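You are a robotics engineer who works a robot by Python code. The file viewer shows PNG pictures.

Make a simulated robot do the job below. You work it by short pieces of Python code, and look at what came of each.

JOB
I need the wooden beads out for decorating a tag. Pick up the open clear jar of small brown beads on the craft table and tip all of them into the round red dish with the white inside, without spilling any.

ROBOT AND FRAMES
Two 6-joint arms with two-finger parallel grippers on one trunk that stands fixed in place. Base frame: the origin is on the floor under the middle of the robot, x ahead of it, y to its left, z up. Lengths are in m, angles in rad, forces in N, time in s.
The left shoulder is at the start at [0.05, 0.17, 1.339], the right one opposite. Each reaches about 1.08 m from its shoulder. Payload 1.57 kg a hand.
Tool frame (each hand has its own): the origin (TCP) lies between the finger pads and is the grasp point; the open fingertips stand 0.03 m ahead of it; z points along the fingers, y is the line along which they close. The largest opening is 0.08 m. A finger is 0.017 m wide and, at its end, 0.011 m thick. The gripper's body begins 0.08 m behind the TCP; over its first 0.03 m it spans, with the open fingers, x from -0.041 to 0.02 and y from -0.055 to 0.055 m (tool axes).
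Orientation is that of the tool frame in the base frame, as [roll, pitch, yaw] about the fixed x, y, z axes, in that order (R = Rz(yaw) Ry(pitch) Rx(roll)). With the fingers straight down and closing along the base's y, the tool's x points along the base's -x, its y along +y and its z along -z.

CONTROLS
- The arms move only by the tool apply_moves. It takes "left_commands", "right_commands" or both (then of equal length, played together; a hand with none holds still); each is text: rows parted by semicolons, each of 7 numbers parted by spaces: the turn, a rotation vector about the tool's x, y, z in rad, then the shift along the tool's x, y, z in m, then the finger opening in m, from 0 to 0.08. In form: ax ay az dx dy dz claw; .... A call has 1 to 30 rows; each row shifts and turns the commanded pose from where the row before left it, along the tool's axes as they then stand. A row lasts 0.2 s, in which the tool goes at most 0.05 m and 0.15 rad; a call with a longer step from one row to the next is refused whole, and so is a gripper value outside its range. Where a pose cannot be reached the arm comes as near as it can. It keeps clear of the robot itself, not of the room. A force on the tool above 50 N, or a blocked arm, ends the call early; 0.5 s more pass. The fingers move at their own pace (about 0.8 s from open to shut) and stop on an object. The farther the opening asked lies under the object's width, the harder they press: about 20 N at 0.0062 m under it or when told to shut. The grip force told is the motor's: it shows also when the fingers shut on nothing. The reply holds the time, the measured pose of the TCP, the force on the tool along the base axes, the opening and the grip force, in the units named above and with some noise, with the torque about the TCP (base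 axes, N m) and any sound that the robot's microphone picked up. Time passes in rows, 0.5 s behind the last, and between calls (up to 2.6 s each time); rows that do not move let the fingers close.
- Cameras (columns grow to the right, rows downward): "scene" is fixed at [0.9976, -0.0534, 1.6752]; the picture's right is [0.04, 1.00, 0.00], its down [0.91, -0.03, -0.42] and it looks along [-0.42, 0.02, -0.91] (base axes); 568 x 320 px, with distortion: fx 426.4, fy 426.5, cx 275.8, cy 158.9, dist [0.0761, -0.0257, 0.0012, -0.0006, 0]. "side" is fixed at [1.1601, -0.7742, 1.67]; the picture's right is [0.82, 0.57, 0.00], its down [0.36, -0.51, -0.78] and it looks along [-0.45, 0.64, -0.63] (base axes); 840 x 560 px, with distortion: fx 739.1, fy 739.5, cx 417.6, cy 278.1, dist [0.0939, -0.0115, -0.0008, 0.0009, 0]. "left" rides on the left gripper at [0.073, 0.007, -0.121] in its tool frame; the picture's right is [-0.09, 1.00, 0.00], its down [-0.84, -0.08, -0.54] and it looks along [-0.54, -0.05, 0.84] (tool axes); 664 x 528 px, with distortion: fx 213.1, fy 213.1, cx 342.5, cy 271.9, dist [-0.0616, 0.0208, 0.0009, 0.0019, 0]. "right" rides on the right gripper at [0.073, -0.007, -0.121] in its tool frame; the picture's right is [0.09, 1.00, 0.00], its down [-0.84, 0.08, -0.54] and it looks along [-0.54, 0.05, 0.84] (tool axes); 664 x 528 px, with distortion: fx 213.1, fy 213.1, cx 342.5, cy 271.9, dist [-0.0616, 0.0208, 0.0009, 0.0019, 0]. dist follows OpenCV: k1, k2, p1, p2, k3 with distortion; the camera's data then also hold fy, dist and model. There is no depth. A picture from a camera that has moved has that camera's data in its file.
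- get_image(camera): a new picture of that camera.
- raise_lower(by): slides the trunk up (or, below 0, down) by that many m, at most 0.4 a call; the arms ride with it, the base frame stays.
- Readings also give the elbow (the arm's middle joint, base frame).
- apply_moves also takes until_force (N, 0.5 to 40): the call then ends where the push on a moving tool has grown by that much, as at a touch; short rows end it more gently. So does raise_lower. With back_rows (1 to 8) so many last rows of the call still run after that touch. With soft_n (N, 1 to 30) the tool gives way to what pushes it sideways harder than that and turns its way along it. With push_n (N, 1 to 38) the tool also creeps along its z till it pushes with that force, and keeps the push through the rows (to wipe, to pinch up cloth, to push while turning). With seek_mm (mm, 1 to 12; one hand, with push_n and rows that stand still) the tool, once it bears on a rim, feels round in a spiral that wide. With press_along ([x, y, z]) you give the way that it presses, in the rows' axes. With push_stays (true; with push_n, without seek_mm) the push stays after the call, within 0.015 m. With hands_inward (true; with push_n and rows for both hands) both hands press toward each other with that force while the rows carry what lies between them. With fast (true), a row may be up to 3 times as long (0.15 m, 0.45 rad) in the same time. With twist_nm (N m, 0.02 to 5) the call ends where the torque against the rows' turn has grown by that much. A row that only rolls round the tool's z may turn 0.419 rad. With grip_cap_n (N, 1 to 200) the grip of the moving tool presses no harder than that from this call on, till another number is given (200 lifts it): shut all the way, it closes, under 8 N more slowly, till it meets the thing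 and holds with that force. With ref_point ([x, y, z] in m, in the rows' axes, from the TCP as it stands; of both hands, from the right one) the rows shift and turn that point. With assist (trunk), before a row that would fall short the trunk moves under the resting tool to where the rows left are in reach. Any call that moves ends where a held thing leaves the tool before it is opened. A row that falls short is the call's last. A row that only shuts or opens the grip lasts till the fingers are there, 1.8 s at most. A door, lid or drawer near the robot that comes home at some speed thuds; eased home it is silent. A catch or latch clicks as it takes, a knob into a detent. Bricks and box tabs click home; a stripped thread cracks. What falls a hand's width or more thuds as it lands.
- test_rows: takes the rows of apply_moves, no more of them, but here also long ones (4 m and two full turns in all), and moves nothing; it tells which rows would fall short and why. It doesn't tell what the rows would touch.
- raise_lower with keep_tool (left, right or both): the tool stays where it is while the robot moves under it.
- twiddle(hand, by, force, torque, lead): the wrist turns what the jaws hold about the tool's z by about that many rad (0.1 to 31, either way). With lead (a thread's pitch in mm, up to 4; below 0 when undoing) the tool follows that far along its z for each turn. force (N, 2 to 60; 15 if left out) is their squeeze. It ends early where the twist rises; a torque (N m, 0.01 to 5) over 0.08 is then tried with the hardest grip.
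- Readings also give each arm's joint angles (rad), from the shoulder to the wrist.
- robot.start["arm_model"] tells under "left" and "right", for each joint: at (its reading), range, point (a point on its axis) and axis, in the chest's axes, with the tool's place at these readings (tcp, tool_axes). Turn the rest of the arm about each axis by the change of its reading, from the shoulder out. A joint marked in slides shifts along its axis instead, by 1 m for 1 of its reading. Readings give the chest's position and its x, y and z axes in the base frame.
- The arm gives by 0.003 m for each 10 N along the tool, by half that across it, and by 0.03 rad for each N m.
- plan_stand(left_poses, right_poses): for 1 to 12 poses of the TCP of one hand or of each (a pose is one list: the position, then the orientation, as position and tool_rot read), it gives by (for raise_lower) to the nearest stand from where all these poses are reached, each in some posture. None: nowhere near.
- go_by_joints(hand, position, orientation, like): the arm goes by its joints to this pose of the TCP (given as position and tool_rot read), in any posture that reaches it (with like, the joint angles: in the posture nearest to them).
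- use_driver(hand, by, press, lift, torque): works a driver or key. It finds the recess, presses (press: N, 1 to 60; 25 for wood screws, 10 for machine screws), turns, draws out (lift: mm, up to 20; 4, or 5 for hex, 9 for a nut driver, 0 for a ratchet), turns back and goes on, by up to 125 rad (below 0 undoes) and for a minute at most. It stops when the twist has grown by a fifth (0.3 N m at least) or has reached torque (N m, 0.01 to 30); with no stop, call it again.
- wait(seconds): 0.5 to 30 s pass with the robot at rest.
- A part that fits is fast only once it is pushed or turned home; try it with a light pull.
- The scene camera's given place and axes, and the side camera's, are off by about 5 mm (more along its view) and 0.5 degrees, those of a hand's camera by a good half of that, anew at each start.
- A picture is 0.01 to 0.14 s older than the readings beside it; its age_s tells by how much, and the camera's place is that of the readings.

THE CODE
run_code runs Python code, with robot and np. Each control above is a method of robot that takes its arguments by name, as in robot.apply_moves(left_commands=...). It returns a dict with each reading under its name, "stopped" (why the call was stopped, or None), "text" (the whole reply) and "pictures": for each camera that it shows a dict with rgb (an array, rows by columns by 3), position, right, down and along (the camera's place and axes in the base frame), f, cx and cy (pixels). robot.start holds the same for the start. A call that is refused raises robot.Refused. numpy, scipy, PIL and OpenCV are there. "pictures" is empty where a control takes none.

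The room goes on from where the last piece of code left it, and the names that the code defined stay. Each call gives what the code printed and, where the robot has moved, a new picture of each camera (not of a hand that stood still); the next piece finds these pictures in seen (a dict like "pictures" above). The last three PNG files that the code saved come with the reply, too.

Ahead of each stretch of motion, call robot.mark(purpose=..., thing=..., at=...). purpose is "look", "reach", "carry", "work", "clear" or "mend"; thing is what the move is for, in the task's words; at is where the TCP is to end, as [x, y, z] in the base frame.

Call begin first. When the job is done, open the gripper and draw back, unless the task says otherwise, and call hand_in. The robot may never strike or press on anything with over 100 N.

Request:
begin()

```text
The code runs in /workdir/runs/start0.
clock: 0.0
left_position: [0.7949, 0.1692, 1.1171]
left_tool_rot: [3.141, 0.001, 3.141]
left_ft_force: [0.5, 0.7, -0.7]
left_ft_torque: [0.01, 0.0, -0.03]
left_gripper_width: 0.08
left_gripper_force: 0.1
left_joint angles: [0.0, 0.0, 0.161, 0.18, 0.0, -1.569, 0.0]
left_elbow: [0.6957, 0.1694, 1.338]
right_position: [0.5728, -0.2837, 1.1161]
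right_tool_rot: [-3.139, 0.002, -3.141]
right_ft_force: [0.4, -0.3, 0.6]
right_ft_torque: [-0.02, 0.0, 0.02]
right_gripper_width: 0.08
right_gripper_force: 0.1
right_joint angles: [0.215, 0.0, 0.066, 0.066, 0.0, -1.569, -0.215]
right_elbow: [0.472, -0.2616, 1.3374]
trunk travel left (down, up): [-0.844, 0.126]
chest position: [0.0016, 0.0005, 1.3375]
chest axes: [[1.0, 0.0, -0.0015], [0.0, 1.0, 0.0002], [0.0015, -0.0002, 1.0]]
at 0 s; pictures: scene, right, left, side
```

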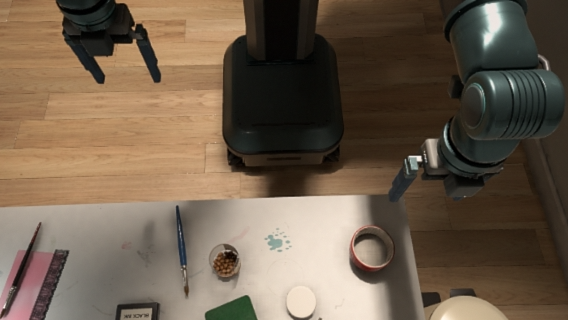

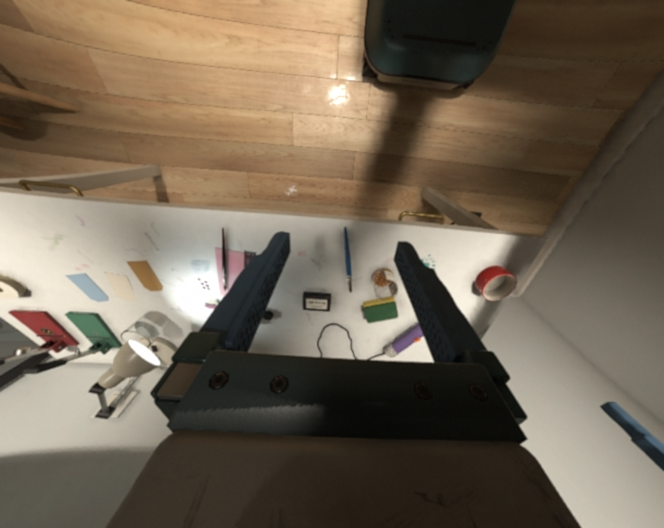

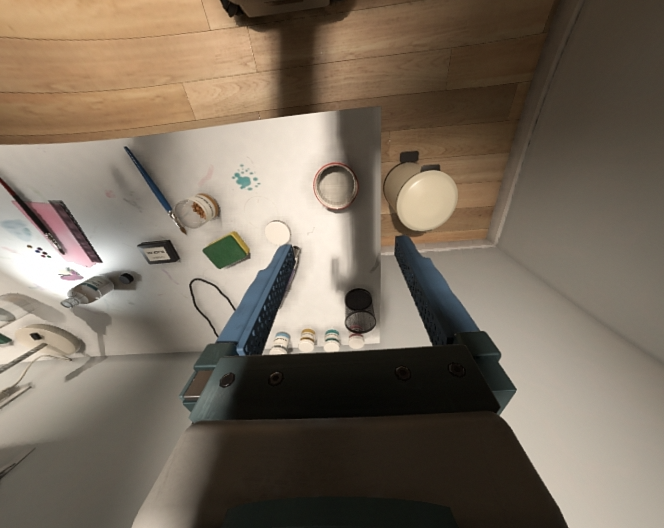

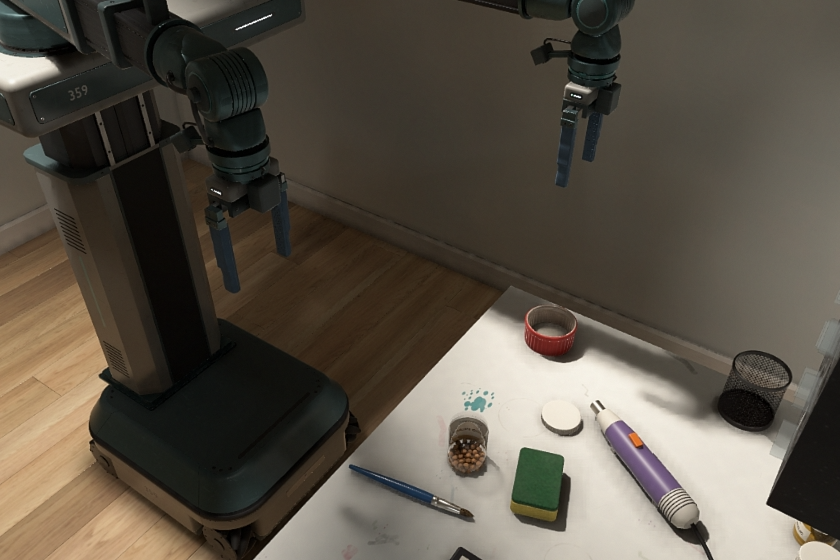

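```python
import cv2, json
from PIL import Image
S=robot.start
print(S.keys())
print(S['arm_model'])
P=S['pictures']
for k,v in P.items():
    print(k,{a:b for a,b in v.items() if a!='rgb'})
def crop(pic,x0,y0,x1,y1,s,name):
    im=Image.fromarray(pic['rgb'][y0:y1,x0:x1]).resize(((x1-x0)*s,(y1-y0)*s),Image.BICUBIC); im.save(name)
crop(P['side'],420,290,620,500,5,'a.png')
crop(P['scene'],190,210,410,320,5,'b.png')
crop(P['left'],160,150,380,280,5,'c.png')
```

```text
dict_keys(['stopped', 'text', 'clock', 'left_position', 'left_tool_rot', 'left_ft_force', 'left_ft_torque', 'left_gripper_width', 'left_gripper_force', 'left_joint angles', 'left_elbow', 'right_position', 'right_tool_rot', 'right_ft_force', 'right_ft_torque', 'right_gripper_width', 'right_gripper_force', 'right_joint angles', 'right_elbow', 'trunk travel left (down, up)', 'chest position', 'chest axes', 'pictures', 'arm_model'])
{'left': {'at': [-0.00017, 0.0, 0.16144, 0.18012, -0.00052, -1.5687, 0.00017], 'range': [[-1.8675, 1.8675], [0.0, 0.0], [0.0, 0.24435], [0.0, 0.24435], [-2.86234, 2.86234], [-2.00713, 2.00713], [-3.00197, 3.00197]], 'point': [[0.0482, 0.1702, -0.1092], [0.048, 0.1702, 0.0008], [0.4894, 0.1702, 0.0014], [0.6896, 0.1701, 0.0017], [0.6896, 0.1701, 0.0017], [0.7896, 0.1701, 0.0019], [0.7899, 0.1701, -0.0631]], 'axis': [[-0.0015, 0.0002, 1.0], [0.0, 0.0, 0.0], [1.0, -0.0001, 0.0015], [1.0, -0.0001, 0.0015], [-1.0, 0.0001, -0.0015], [-0.0001, -1.0, -0.0004], [-0.0036, -0.0004, 1.0]], 'slides': [False, False, True, True, False, False, False], 'tcp': [0.7904, 0.1702, -0.2181], 'tool_axes': [[-1.0, 0.0, -0.0036], [0.0, 1.0, 0.0004], [0.0036, 0.0004, -1.0]]}, 'right': {'at': [0.21433, 0.00017, 0.06632, 0.06632, -0.00052, -1.56818, -0.2138], 'range': [[-1.8675, 1.8675], [0.0, 0.0], [0.0, 0.24435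], [0.0, 0.24435], [-2.86234, 2.86234], [-2.00713, 2.00713], [-3.00197, 3.00197]], 'point': [[0.0482, -0.1698, -0.1092], [0.048, -0.1698, 0.0008], [0.3865, -0.2434, 0.0013], [0.4708, -0.2618, 0.0015], [0.4708, -0.2618, 0.0015], [0.5686, -0.2831, 0.0016], [0.5688, -0.2832, -0.0634]], 'axis': [[0.0015, -0.0002, -1.0], [0.0, 0.0, 0.0], [0.9771, -0.2127, 0.0015], [0.9771, -0.2127, 0.0015], [0.9771, -0.2127, 0.0015], [-0.2127, -0.9771, 0.0005], [0.0038, -0.0013, -1.0]], 'slides': [False, False, True, True, False, False, False], 'tcp': [0.5694, -0.2834, -0.2184], 'tool_axes': [[-1.0, 0.0005, -0.0038], [0.0005, 1.0, -0.0013], [0.0038, -0.0013, -1.0]]}}
scene {'position': array([ 0.9976, -0.0534,  1.6752]), 'right': array([0.0364, 0.9993, 0.    ]), 'down': array([ 0.9086, -0.0331, -0.4163]), 'along': array([-0.416 ,  0.0152, -0.9092]), 'f': 426.4, 'cx': 275.8, 'cy': 158.9, 'fy': 426.5, 'dist': array([ 0.0761, -0.0257,  0.0012, -0.0006,  0.    ]), 'model': 'radial', 'age_s': 0.081}
right {'position': array([ 0.4984, -0.2906,  1.2363]), 'right': array([-0.0911,  0.9958, -0.0011]), 'down': array([0.8361, 0.0771, 0.5432]), 'along': array([ 0.541 ,  0.0485, -0.8396]), 'f': 213.1, 'cx': 342.5, 'cy': 271.9, 'fy': 213.1, 'dist': array([-0.0616,  0.0208,  0.0009,  0.0019,  0.    ]), 'model': 'radial', 'age_s': 0.026}
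left {'position': array([0.7209, 0.1757, 1.2362]), 'right': array([0.0927, 0.9956, 0.0021]), 'down': array([ 0.8363, -0.079 ,  0.5426]), 'along': array([ 0.5404, -0.0485, -0.84  ]), 'f': 213.1, 'cx': 342.5, 'cy': 271.9, 'fy': 213.1, 'dist': array([-0.0616,  0.0208,  0.0009,  0.0019,  0.    ]), 'model': 'radial', 'age_s': 0.042}
side {'position': array([ 1.1601, -0.7742,  1.67  ]), 'right': array([0.8192, 0.5736, 0.    ]), 'down': array([ 0.3602, -0.5145, -0.7782]), 'along': array([-0.4463,  0.6375, -0.628 ]), 'f': 739.1, 'cx': 417.6, 'cy': 278.1, 'fy': 739.5, 'dist': array([ 0.0939, -0.0115, -0.0008,  0.0009,  0.    ]), 'model': 'radial', 'age_s': 0.083}
at 0 s; pictures: a.png, b.png, c.png
```

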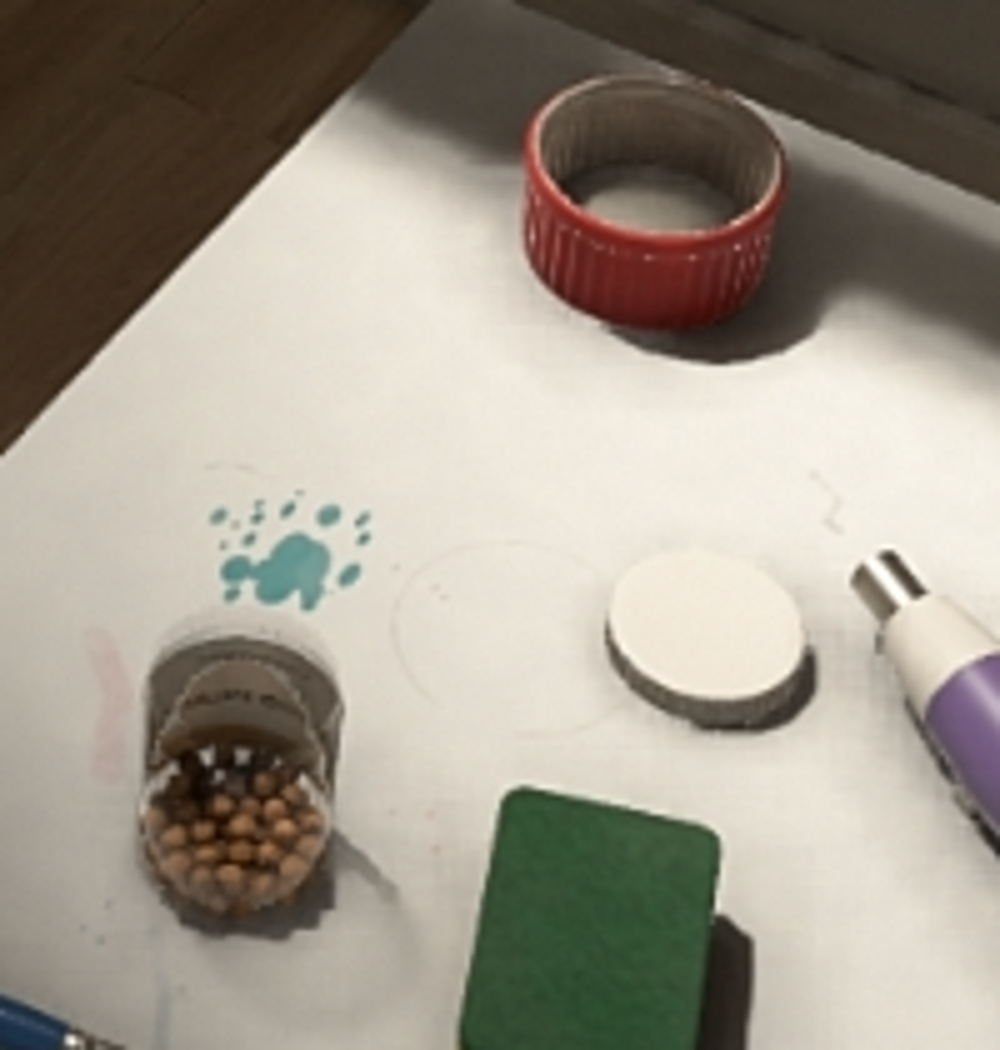

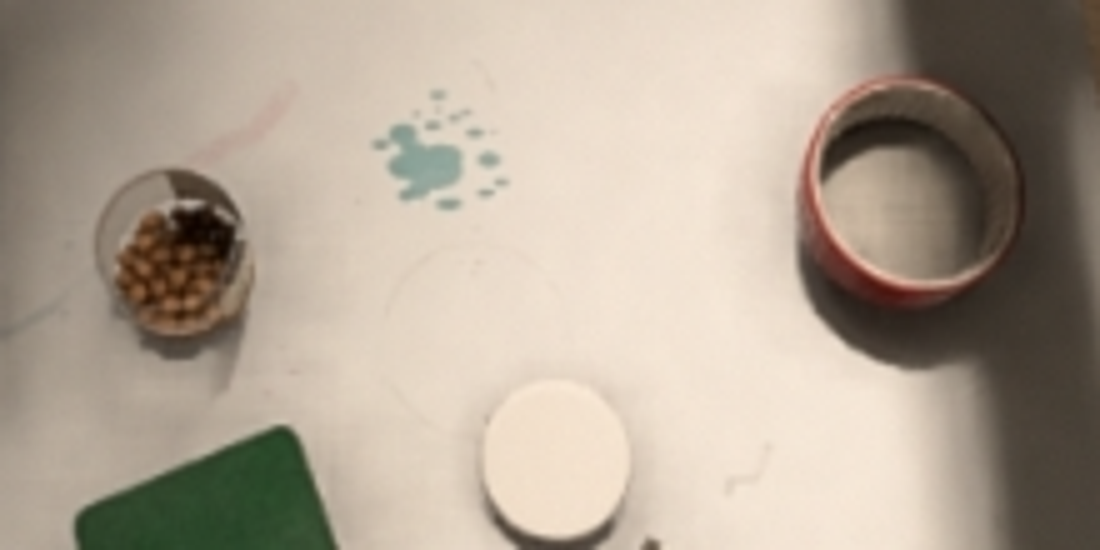

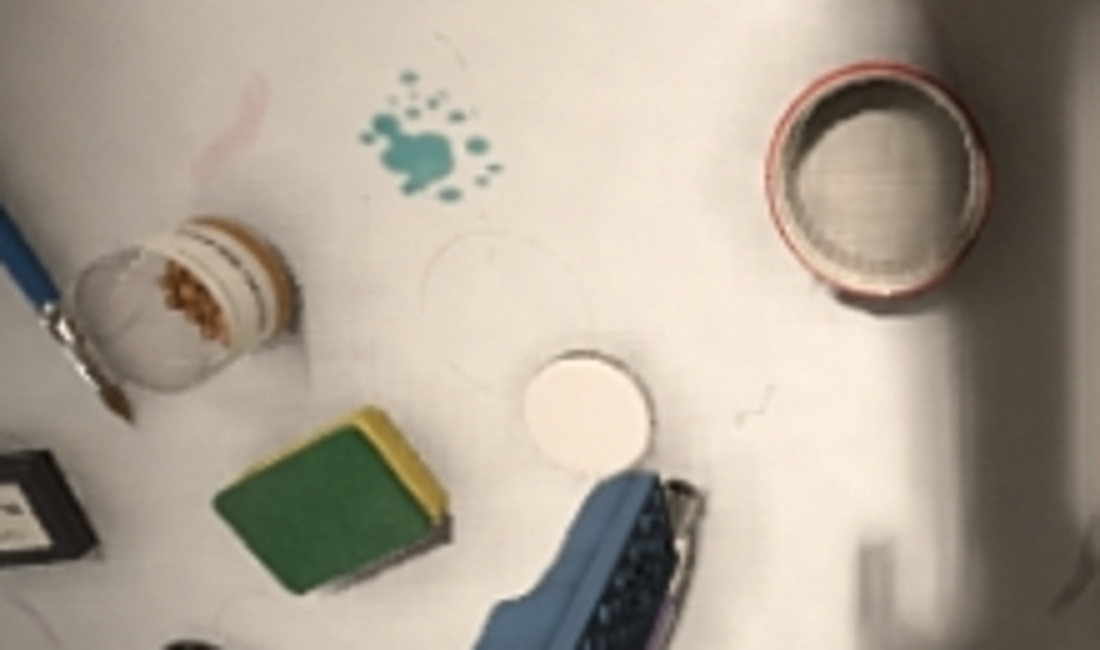

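```python
from scipy.spatial.transform import Rotation as Rot
from scipy.optimize import least_squares
def KD(p): return np.array([[p['f'],0,p['cx']],[0,p['fy'],p['cy']],[0,0,1]]),np.array(p['dist'],float)
def RC(p):
    M=np.array([p['right'],p['down'],p['along']]).T
    u,s,vt=np.linalg.svd(M); return u@vt
def ray(p,uv):
    K,D=KD(p)
    n=cv2.undistortPointsIter(np.array([[uv]],float),K,D,None,None,(3,100,1e-9))[0,0]
    d=RC(p)@np.array([n[0],n[1],1]); return np.array(p['position']),d/np.linalg.norm(d)
def proj(p,X):
    K,D=KD(p); X=np.atleast_2d(X).astype(float)
    Xc=(X-p['position'])@RC(p)
    return cv2.projectPoints(Xc,np.zeros(3),np.zeros(3),K,D)[0][:,0]
def tri(obs):
    A=np.zeros((3,3));b=np.zeros(3)
    for p,uv in obs:
        o,d=ray(p,uv);M=np.eye(3)-np.outer(d,d);A+=M;b+=M@o
    X=np.linalg.solve(A,b)
    return X,[np.round(proj(p,X)[0]-uv,1) for p,uv in obs]
def onz(p,uv,z):
    o,d=ray(p,uv);return o+d*(z-o[2])/d[2]
def a(u,v): return (420+(u+.5)/5-.5,290+(v+.5)/5-.5)
def b(u,v): return (190+(u+.5)/5-.5,210+(v+.5)/5-.5)
def c(u,v): return (160+(u+.5)/5-.5,150+(v+.5)/5-.5)
feat={'s1':(a(218,516),b(437,95),c(408,77)),
's2':(a(349,574),b(448,204),c(450,194)),
's3':(a(328,515),b(489,159),c(477,145)),
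's4':(a(231,595),b(380,144),c(367,137)),
'lid':(a(706,624),b(556,459),c(586,415)),
'dishrim':(a(657,157),b(917,183),c(879,180)),
'jartop':(a(243,690),b(170,243),c(152,317)),
}
for k,(x,y,z) in feat.items():
    print(k,tri([(P['side'],x),(P['scene'],y),(P['left'],z)]), tri([(P['side'],x),(P['scene'],y)])[0])
crop(P['right'],330,230,530,340,5,'a.png')
crop(P['side'],435,405,505,485,12,'b.png')
crop(P['scene'],200,235,250,290,16,'c.png')
```

```text
s1 (array([ 0.74421701, -0.04178052,  0.74777406]), [array([2.2, 0.3]), array([-0.1,  0.4]), array([-1.3, -2. ])]) [ 0.74145815 -0.0417049   0.74575717]
s2 (array([ 0.79256164, -0.03859883,  0.74814825]), [array([2.2, 0.2]), array([-0. ,  0.4]), array([-1.2, -1.7])]) [ 0.79005498 -0.03872261  0.74620334]
s3 (array([ 0.77379319, -0.02023328,  0.74814668]), [array([2.2, 0.1]), array([-0.2,  0.4]), array([-1.2, -1.9])]) [ 0.77089737 -0.01991847  0.74541115]
s4 (array([ 0.76531096, -0.06774196,  0.74724611]), [array([2.1, 0.1]), array([-0.2,  0.5]), array([-1.2, -1.8])]) [ 0.76252036 -0.06758921  0.74486675]
lid (array([8.98721884e-01, 6.46718261e-04, 7.58804680e-01]), [array([ 1.7, -0.2]), array([-0.3,  0.1]), array([-0.6, -1. ])]) [0.89713613 0.00107779 0.75620589]
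dishrim (array([0.79966769, 0.15413212, 0.79308896]), [array([ 1.6, -0.2]), array([-0.4,  0.1]), array([-0.5, -1.3])]) [0.79754637 0.15548751 0.78984135]
jartop (array([ 0.81690671, -0.14984205,  0.81473485]), [array([1.9, 1.1]), array([ 0.6, -0.4]), array([-1.5, -0.8])]) [ 0.81635529 -0.15122377  0.81689316]
at 0 s; pictures: a.png, b.png, c.png
```

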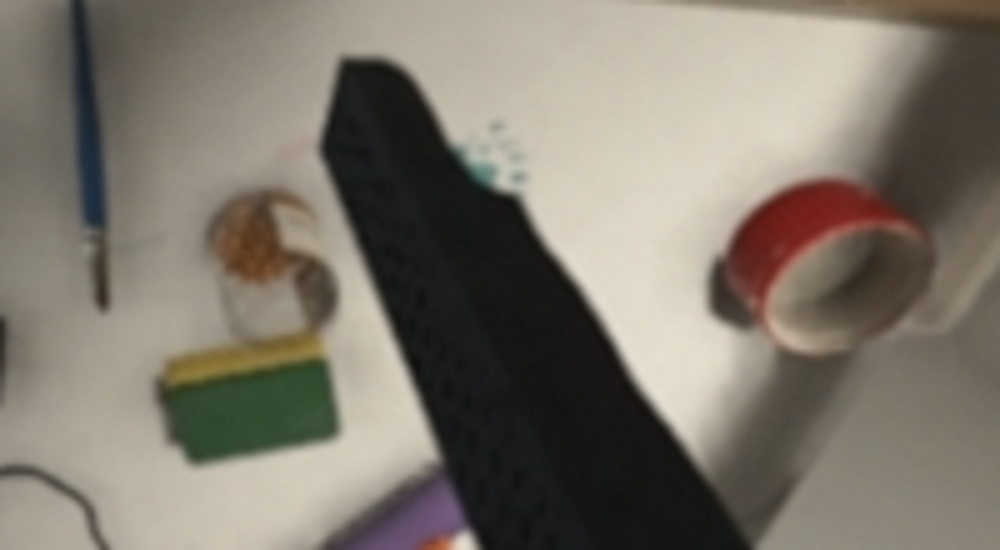

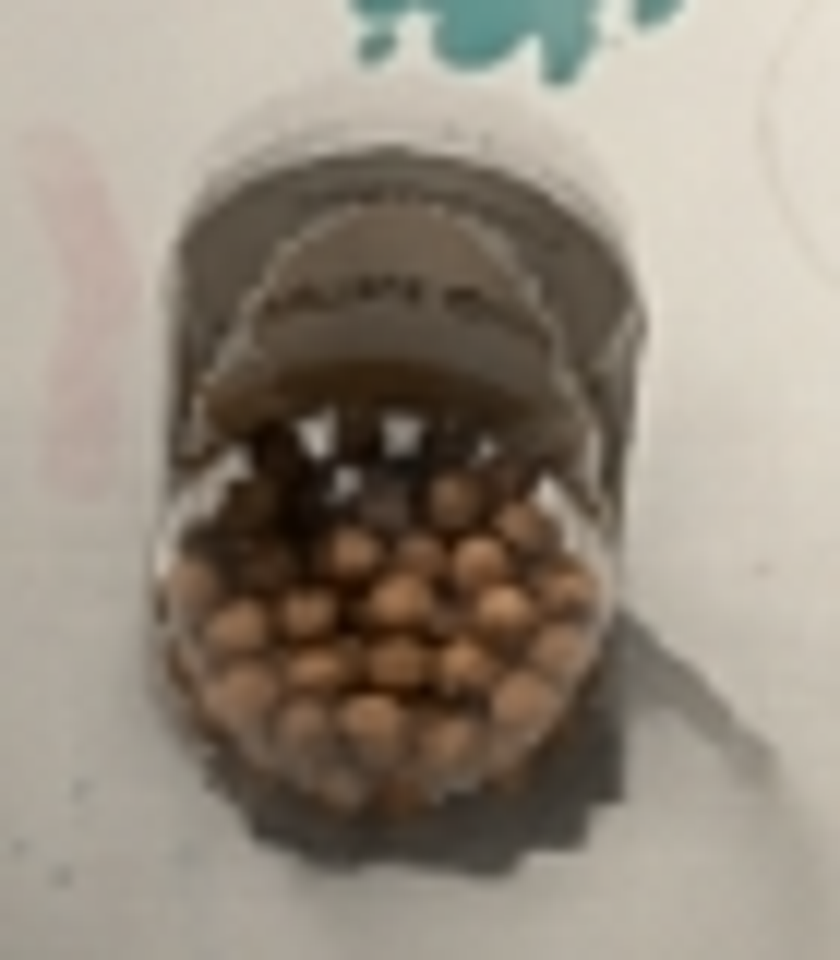

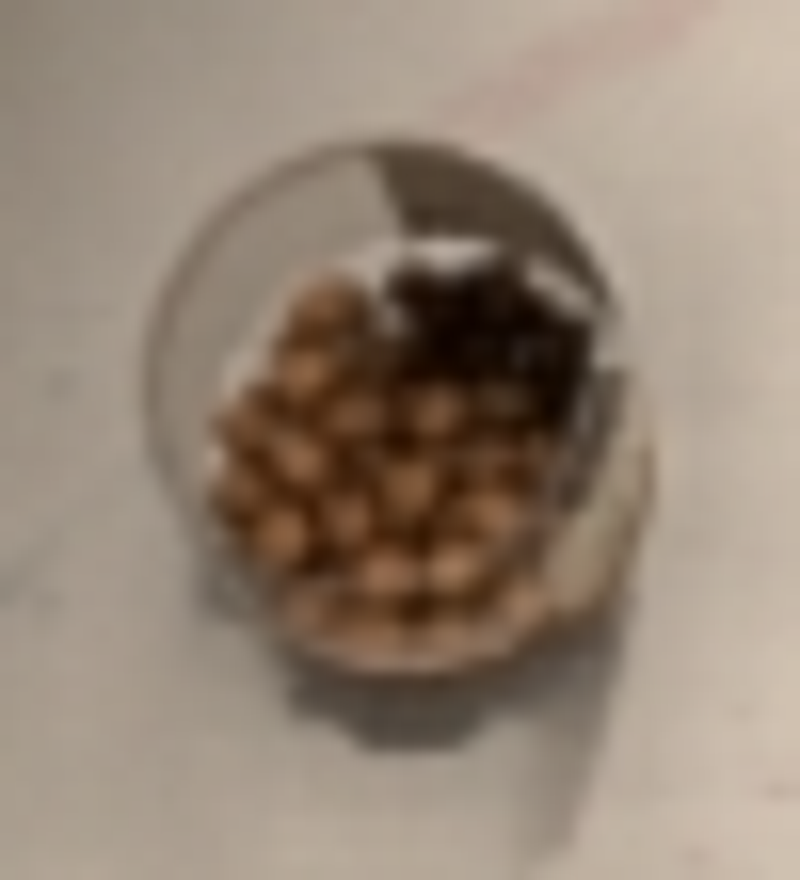

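```python
for cmd in ["0 0 0 0 0 0.03 0.08","0 0 0 0 0 0.1 0.08","0 0 0 0 0 0.3 0.08","0 0 0 -0.2 0.1 0.0 0.08"]:
    r=robot.test_rows(right_commands=cmd); print(cmd, r['text']); print()
r=robot.test_rows(right_commands="0 0 0 0 0 0.3 0.08",left_commands="0 0 0 0 0 0.3 0.08"); print(r)
for uv in [(0,207),(200,200),(385,195),(424,319)]:
    print(onz(P['scene'],uv,0.748))
for uv in [(510,286),(257,558),(800,385),(352,467),(470,515),(598,404),(685,520),(748,415)]:
    print(uv,onz(P['side'],uv,0.748))
```

```text
0 0 0 0 0 0.03 0.08 right hand would fall short: row 1 (row 1: the arm can't take that pose from this posture; short by 0.03 m and 0.0 rad; no clear posture reaches the last pose from here; with assist the robot looks for a place from which the rows are in reach)

0 0 0 0 0 0.1 0.08 right hand would fall short: row 1 (row 1: the arm can't take that pose from this posture; short by 0.1 m and 0.0 rad; the last pose is in reach with the trunk moved by -0.1 m; with assist the robot looks for a place from which the rows are in reach)

0 0 0 0 0 0.3 0.08 right hand would fall short: row 1 (row 1: the arm can't take that pose from this posture; short by 0.3 m and 0.0 rad; the last pose is in reach with the trunk moved by -0.3 m; with assist the robot looks for a place from which the rows are in reach)

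0 0 0 -0.2 0.1 0.0 0.08 every row is in reach

{'stopped': None, 'text': "left hand would fall short: row 1 (row 1: the arm can't take that pose from this posture; short by 0.3 m and 0.0 rad; the last pose is in reach with the trunk moved by -0.3 m; with assist the robot looks for a place from which the rows are in reach)\nright hand would fall short: row 1 (row 1: the arm can't take that pose from this posture; short by 0.3 m and 0.0 rad; the last pose is in reach with the trunk moved by -0.3 m; with assist the robot looks for a place from which the rows are in reach)", 'left hand would fall short': "row 1 (row 1: the arm can't take that pose from this posture; short by 0.3 m and 0.0 rad; the last pose is in reach with the trunk moved by -0.3 m; with assist the robot looks for a place from which the rows are in reach)", 'right hand would fall short': "row 1 (row 1: the arm can't take that pose from this posture; short by 0.3 m and 0.0 rad; the last pose is in reach with the trunk moved by -0.3 m; with assist the robot looks for a place from which the rows are in reach)", 'pictures': {}}
[ 0.66773261 -0.65272651  0.748     ]
[ 0.67010471 -0.21458464  0.748     ]
[0.67324402 0.20881071 0.748     ]
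[0.9375469  0.24703364 0.748     ]
(510, 286) [0.66710368 0.24520821 0.748     ]
(257, 558) [ 0.67058934 -0.44982865  0.748     ]
(800, 385) [1.18208459 0.29297359 0.748     ]
(352, 467) [ 0.68307175 -0.26474478  0.748     ]
(470, 515) [ 0.87085336 -0.23221235  0.748     ]
(598, 404) [0.93280198 0.06269156 0.748     ]
(685, 520) [ 1.11730683 -0.06424824  0.748     ]
(748, 415) [1.13319883 0.17878438 0.748     ]
at 0 s; pictures: scene, side
```

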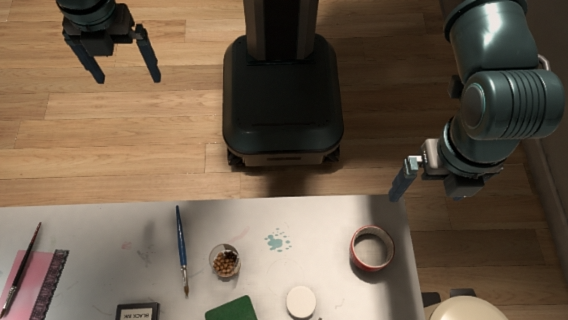

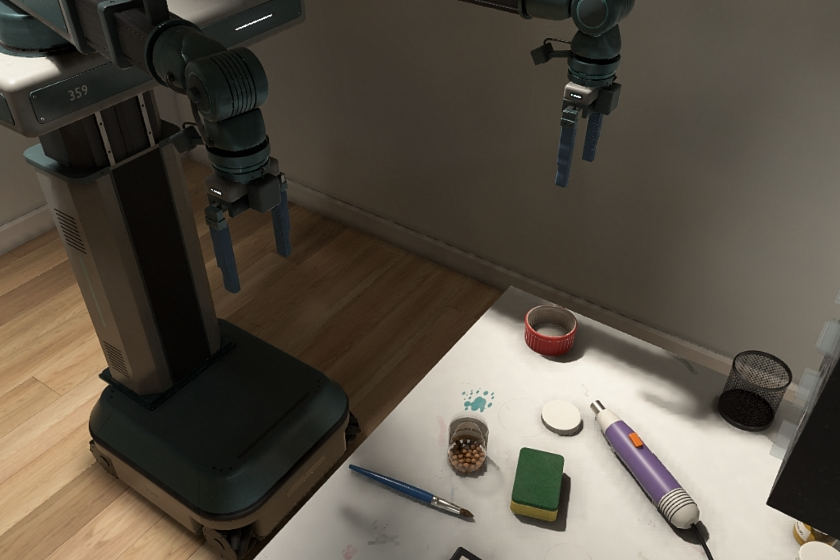

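```python
def snap(cam,n=4):
    ps=[robot.get_image(camera=cam)['pictures'][cam] for i in range(n)]
    p=dict(ps[-1]); p['rgb']=np.clip(np.mean([q['rgb'].astype(float) for q in ps],0),0,255).astype(np.uint8)
    for k in ['position','right','down','along']: p[k]=np.mean([q[k] for q in ps],0)
    return p
A0={k:snap(k) for k in ['scene','side','left','right']}
def circ(c,r,n=72,ax=None):
    t=np.linspace(0,2*np.pi,n,endpoint=False)
    if ax is None: e1,e2=np.array([1,0,0.]),np.array([0,1.,0])
    else:
        e1=np.cross(ax,[0.3,0.5,0.81]);e1/=np.linalg.norm(e1);e2=np.cross(ax,e1)
    return np.array(c)+r*(np.outer(np.cos(t),e1)+np.outer(np.sin(t),e2))
def view(p,center,half,s,pts=[],gamma=1.0):
    u,v=proj(p,center)[0] if len(center)==3 else center
    x0,y0=int(round(u-half)),int(round(v-half))
    M=np.array([[s,0,(-x0+.5)*s-.5],[0,s,(-y0+.5)*s-.5]],float)
    im=cv2.warpAffine(p['rgb'],M,(int(2*half*s),int(2*half*s)),flags=cv2.INTER_CUBIC)
    if gamma!=1: im=(255*(im/255.)**gamma).astype(np.uint8)
    cols=[(0,255,0),(0,160,255),(255,0,255),(255,255,0),(255,0,0)]
    for i,X in enumerate(pts):
        for q in proj(p,X):
            q=M@np.array([q[0],q[1],1]); cv2.circle(im,(int(round(q[0])),int(round(q[1]))),1,cols[i%5],-1)
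    return im,(x0,y0,s)
# small bundle adjustment of the camera mounts
def adj(p,d):
    q=dict(p);R=Rot.from_rotvec(d[3:]).as_matrix()@RC(p)
    q['position']=p['position']+d[:3];q['right'],q['down'],q['along']=R.T;return q
def r_(u,v): return (330+(u+.5)/5-.5,230+(v+.5)/5-.5)
obs={k:dict(zip(['side','scene','left'],v)) for k,v in feat.items() if k!='jartop'}
obs['s1']['right']=r_(496,126); obs['s3']['right']=r_(518,177)
obs['brushend']={'side':(349.5,466),'scene':(177,205.5),'left':(125,147),'right':(345.5,227)}
obs['brushtip']={'side':(473,516),'scene':(186.5,298),'left':c(133,424),'right':r_(104,311)}
names=list(obs);cams=['side','scene','left','right']
X0=np.array([tri([(A0[c_],uv) for c_,uv in obs[k].items()])[0] for k in names])
def res(x):
    r=[];C={}
    for i,c_ in enumerate(cams):
        d=x[6*i:6*i+6];C[c_]=adj(A0[c_],d);f=1 if i<2 else .6
        r+=list(d[:3]/(0.004*f))+list(d[3:]/(0.006*f))
    X=x[24:].reshape(-1,3)
    for k,Xk in zip(names,X):
        for c_,uv in obs[k].items(): r+=list((proj(C[c_],Xk)[0]-uv)/(1.2 if 'brush' in k else .4))
    return np.array(r)
sol=least_squares(res,np.r_[np.zeros(24),X0.ravel()])
print(sol.cost);print(np.round(sol.x[:24].reshape(4,6),4))
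for k,X in zip(names,sol.x[24:].reshape(-1,3)): print(k,np.round(X,4))
D0={c_:sol.x[6*i:6*i+6] for i,c_ in enumerate(cams)}
C0={c_:adj(A0[c_],D0[c_]) for c_ in cams}
print(tri([(C0[c_],uv) for c_,uv in zip(['side','scene','left'],feat['jartop'])]))
zt=0.749;J=np.array([0.817,-0.150]);Dc=np.array([0.800,0.154])
def show(J,rj,hj,Dc,rd,hd,zt):
    rows=[]
    for cen,r,h,hf in [(J,rj,hj,[42,28,28,21]),(Dc,rd,hd,[42,28,28,28])]:
        pts=[circ([*cen,zt],r,40),circ([*cen,zt+h],r,40)]
        ims=[view(C0[c_],[*cen,zt+h/2],hh,336//hh,pts)[0] for c_,hh in zip(cams,hf)]
        rows.append(np.vstack([np.hstack(ims[:2]),np.hstack(ims[2:])]))
    Image.fromarray(rows[0]).save('a.png');Image.fromarray(rows[1]).save('b.png')
show(J,0.03,0.07,Dc,0.046,0.044,zt)
for uv in [(400,217),(403,212),(443,214),(20,183),(80,190)]: print([np.round(onz(C0['right'],uv,z),3) for z in (0.6,0.69)])
```

```text
3.9595487138102614
[[ 0.0014  0.0004 -0.0012 -0.0012 -0.0033 -0.0005]
 [ 0.0006 -0.0003 -0.0007 -0.0006 -0.0022 -0.0005]
 [-0.0022  0.0009  0.0009  0.0006  0.0024 -0.0013]
 [ 0.0015 -0.001  -0.0003 -0.0012 -0.0016 -0.0017]]
s1 [ 0.7448 -0.042   0.7421]
s2 [ 0.7935 -0.0389  0.7425]
s3 [ 0.7745 -0.0203  0.7422]
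s4 [ 0.7661 -0.0682  0.7418]
lid [9.006e-01 5.000e-04 7.530e-01]
dishrim [0.8006 0.1556 0.7856]
brushend [ 0.6852 -0.2678  0.7485]
brushtip [ 0.8819 -0.234   0.7488]
(array([ 0.81796927, -0.15085757,  0.81053634]), [array([-0.4,  0.8]), array([ 0.7, -0.8]), array([0. , 0.8])])
[array([ 0.695, -0.099,  0.6  ]), array([ 0.667, -0.126,  0.69 ])]
[array([ 0.679, -0.093,  0.6  ]), array([ 0.654, -0.121,  0.69 ])]
[array([0.673, 0.031, 0.6  ]), array([ 0.648, -0.015,  0.69 ])]
[array([ 0.691, -1.207,  0.6  ]), array([ 0.664, -1.077,  0.69 ])]
[array([ 0.692, -1.061,  0.6  ]), array([ 0.665, -0.952,  0.69 ])]
at 0 s; pictures: a.png, b.png
```

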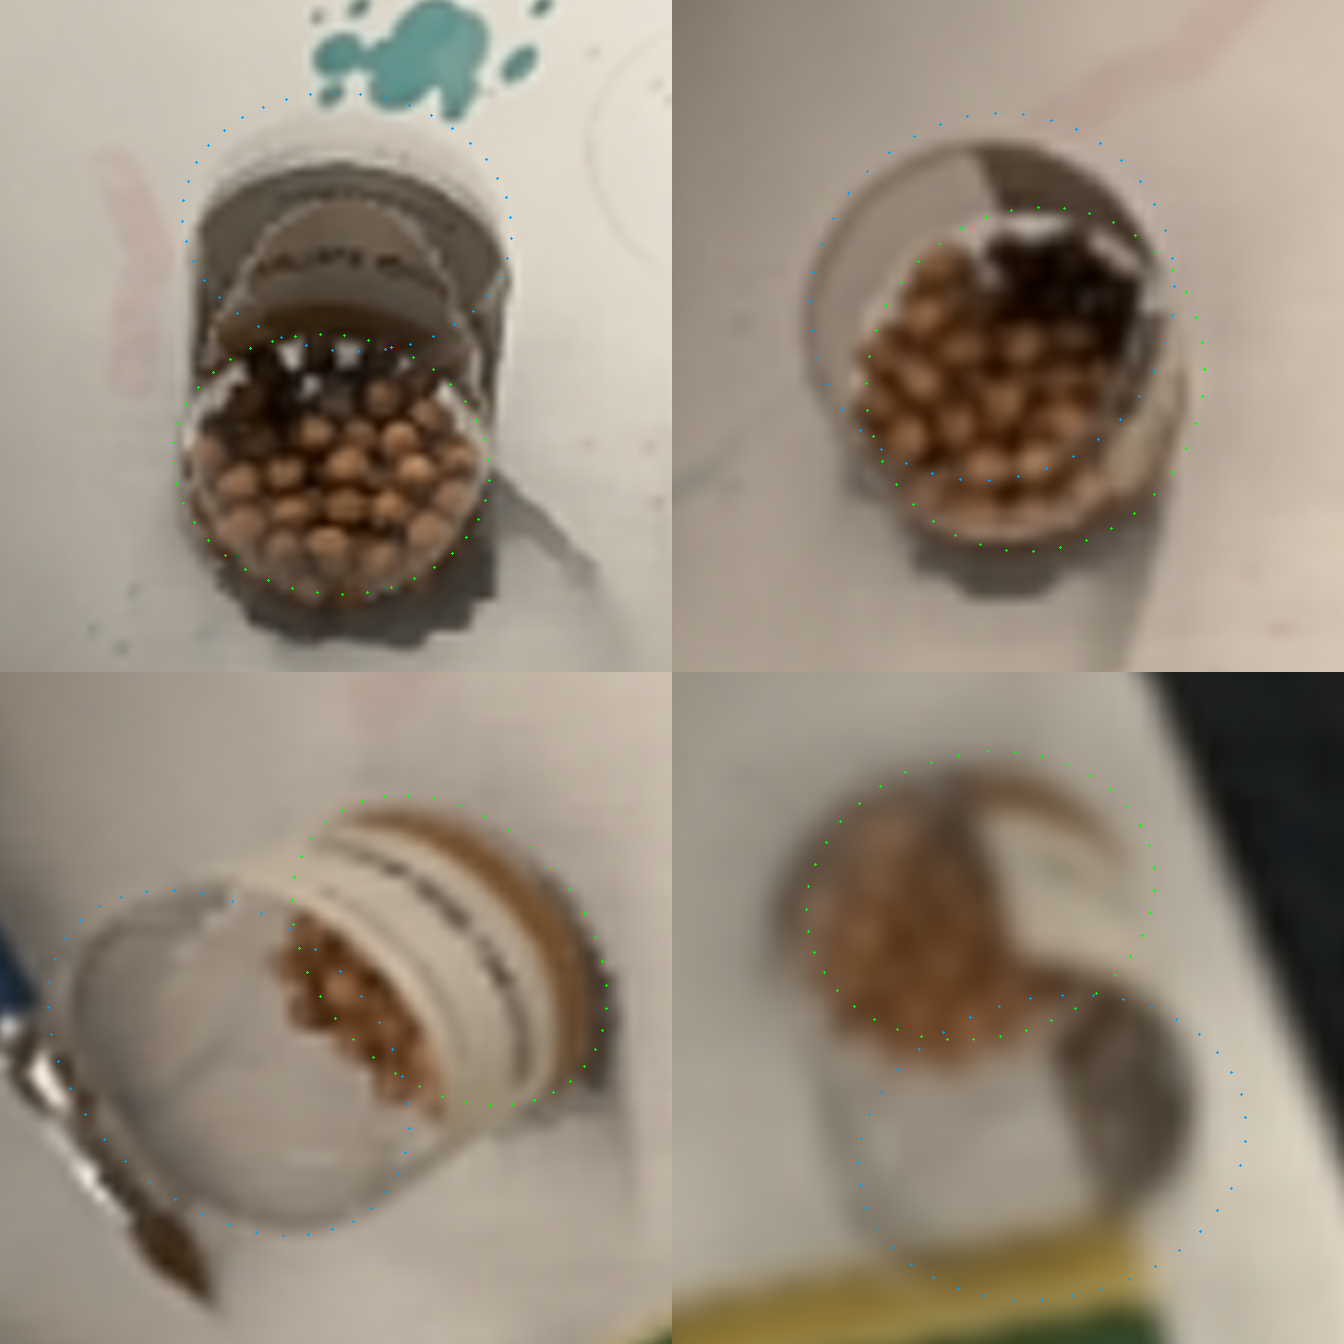

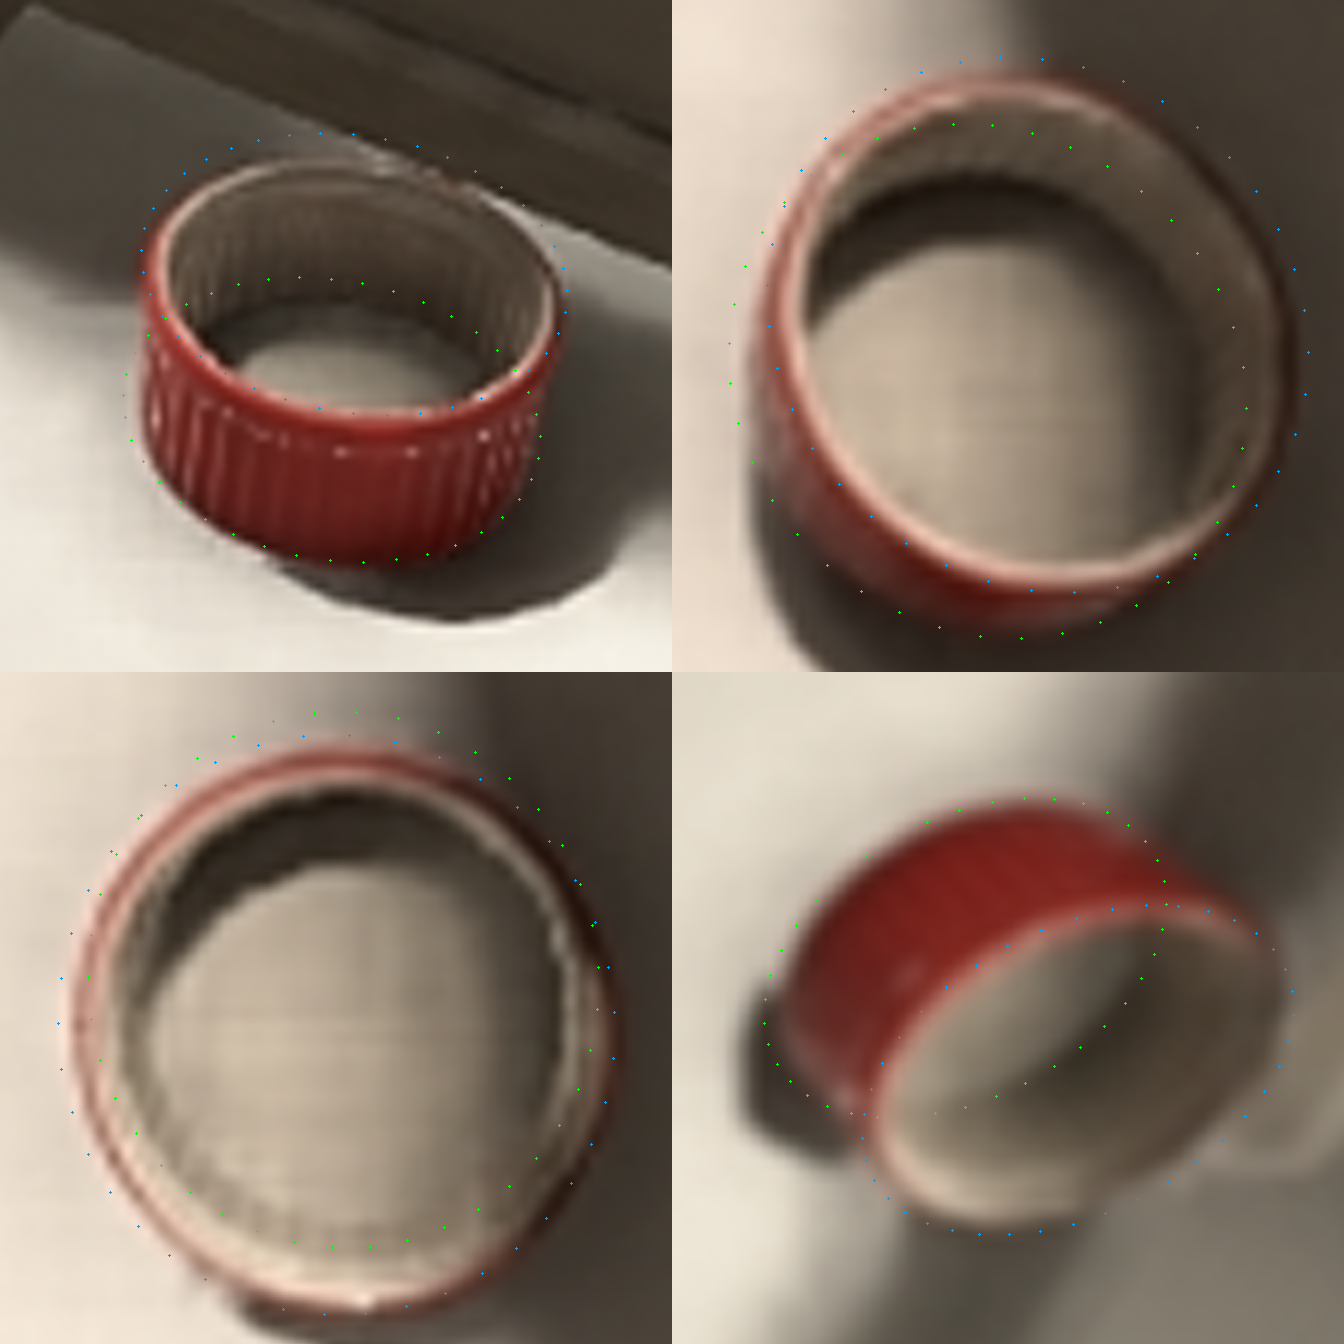

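```python
zt=0.742;J=np.array([0.8175,-0.1510]);Dc=np.array([0.8006,0.1556])
show(J,0.028,0.070,Dc,0.045,0.043,zt)
AM=S['arm_model']
def fk(h,q,chest,axes=None):
    m=AM[h];R=np.eye(3);t=np.zeros(3)
    for i in range(7):
        ax=np.array(m['axis'][i]);d=q[i]-m['at'][i]
        if np.linalg.norm(ax)<.5: continue
        ax=ax/np.linalg.norm(ax)
        if m['slides'][i]: Ri=np.eye(3);ti=ax*d
        else: Ri=Rot.from_rotvec(ax*d).as_matrix();p=np.array(m['point'][i]);ti=p-Ri@p
        t=R@ti+t;R=R@Ri
    Ac=np.array(S['chest axes'] if axes is None else axes).T
    Rt=Ac@R@np.array(m['tool_axes']).T
    u,s,vt=np.linalg.svd(Rt)
    return np.array(chest)+Ac@(R@np.array(m['tcp'])+t),u@vt
print(fk('left',S['left_joint angles'],S['chest position']))
def Rtool(psi,beta,phi):
    # heading psi, pitched down by beta, camera up at phi=0; phi>0 tips the camera side to the left
    psi,beta,phi=np.radians([psi,beta,phi])
    z=np.array([np.cos(beta)*np.cos(psi),np.cos(beta)*np.sin(psi),-np.sin(beta)])
    x=np.array([np.sin(beta)*np.cos(psi),np.sin(beta)*np.sin(psi),np.cos(beta)])
    R=np.array([x,np.cross(z,x),z]).T
    return R@Rot.from_rotvec([0,0,-phi]).as_matrix()
def q7(x): return [x[0],0,x[1]/2,x[1]/2,x[2],x[3],x[4]]
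def ik(h,p,R,x0):
    def f(x):
        pp,RR=fk(h,q7(x),[S['chest position'][0],S['chest position'][1],x[5]])
        return np.r_[pp-p,0.3*Rot.from_matrix(RR.T@R).as_rotvec()]
    s=least_squares(f,x0);return s.x,s.cost
for psi in (-20,-15,-10,-5):
    x,cst=ik('left',np.r_[J,zt+0.034],Rtool(psi,20,0),[-.4,.2,-.4,-.4,-2.7,.85]);print(psi,np.round(x,3),round(cst,6), np.round(np.r_[J,zt+0.034]-0.22*Rtool(psi,20,0)[:,2],3))
print(Rtool(0,0,90))
```

```text
(array([0.79104685, 0.17075536, 1.11824826]), array([[-9.99998380e-01,  2.97854356e-08,  1.79991882e-03],
       [ 1.74380056e-07,  9.99999997e-01,  8.03338111e-05],
       [-1.79991881e-03,  8.03339949e-05, -9.99998377e-01]]))
-20 [-0.412  0.226 -0.172 -0.355 -2.958  0.85 ] 0.0 [ 0.623 -0.08   0.851]
-15 [-0.441  0.228 -0.455 -0.391 -2.655  0.85 ] 0.0 [ 0.618 -0.097  0.851]
-10 [-0.469  0.232 -0.672 -0.453 -2.417  0.85 ] 0.0 [ 0.614 -0.115  0.851]
-5 [-0.495  0.239 -0.828 -0.53  -2.24   0.85 ] 0.0 [ 0.612 -0.133  0.851]
[[ 0.00000000e+00  0.00000000e+00  1.00000000e+00]
 [ 1.00000000e+00 -2.22044605e-16  0.00000000e+00]
 [ 2.22044605e-16  1.00000000e+00  0.00000000e+00]]
at 0 s; pictures: a.png, b.png
```

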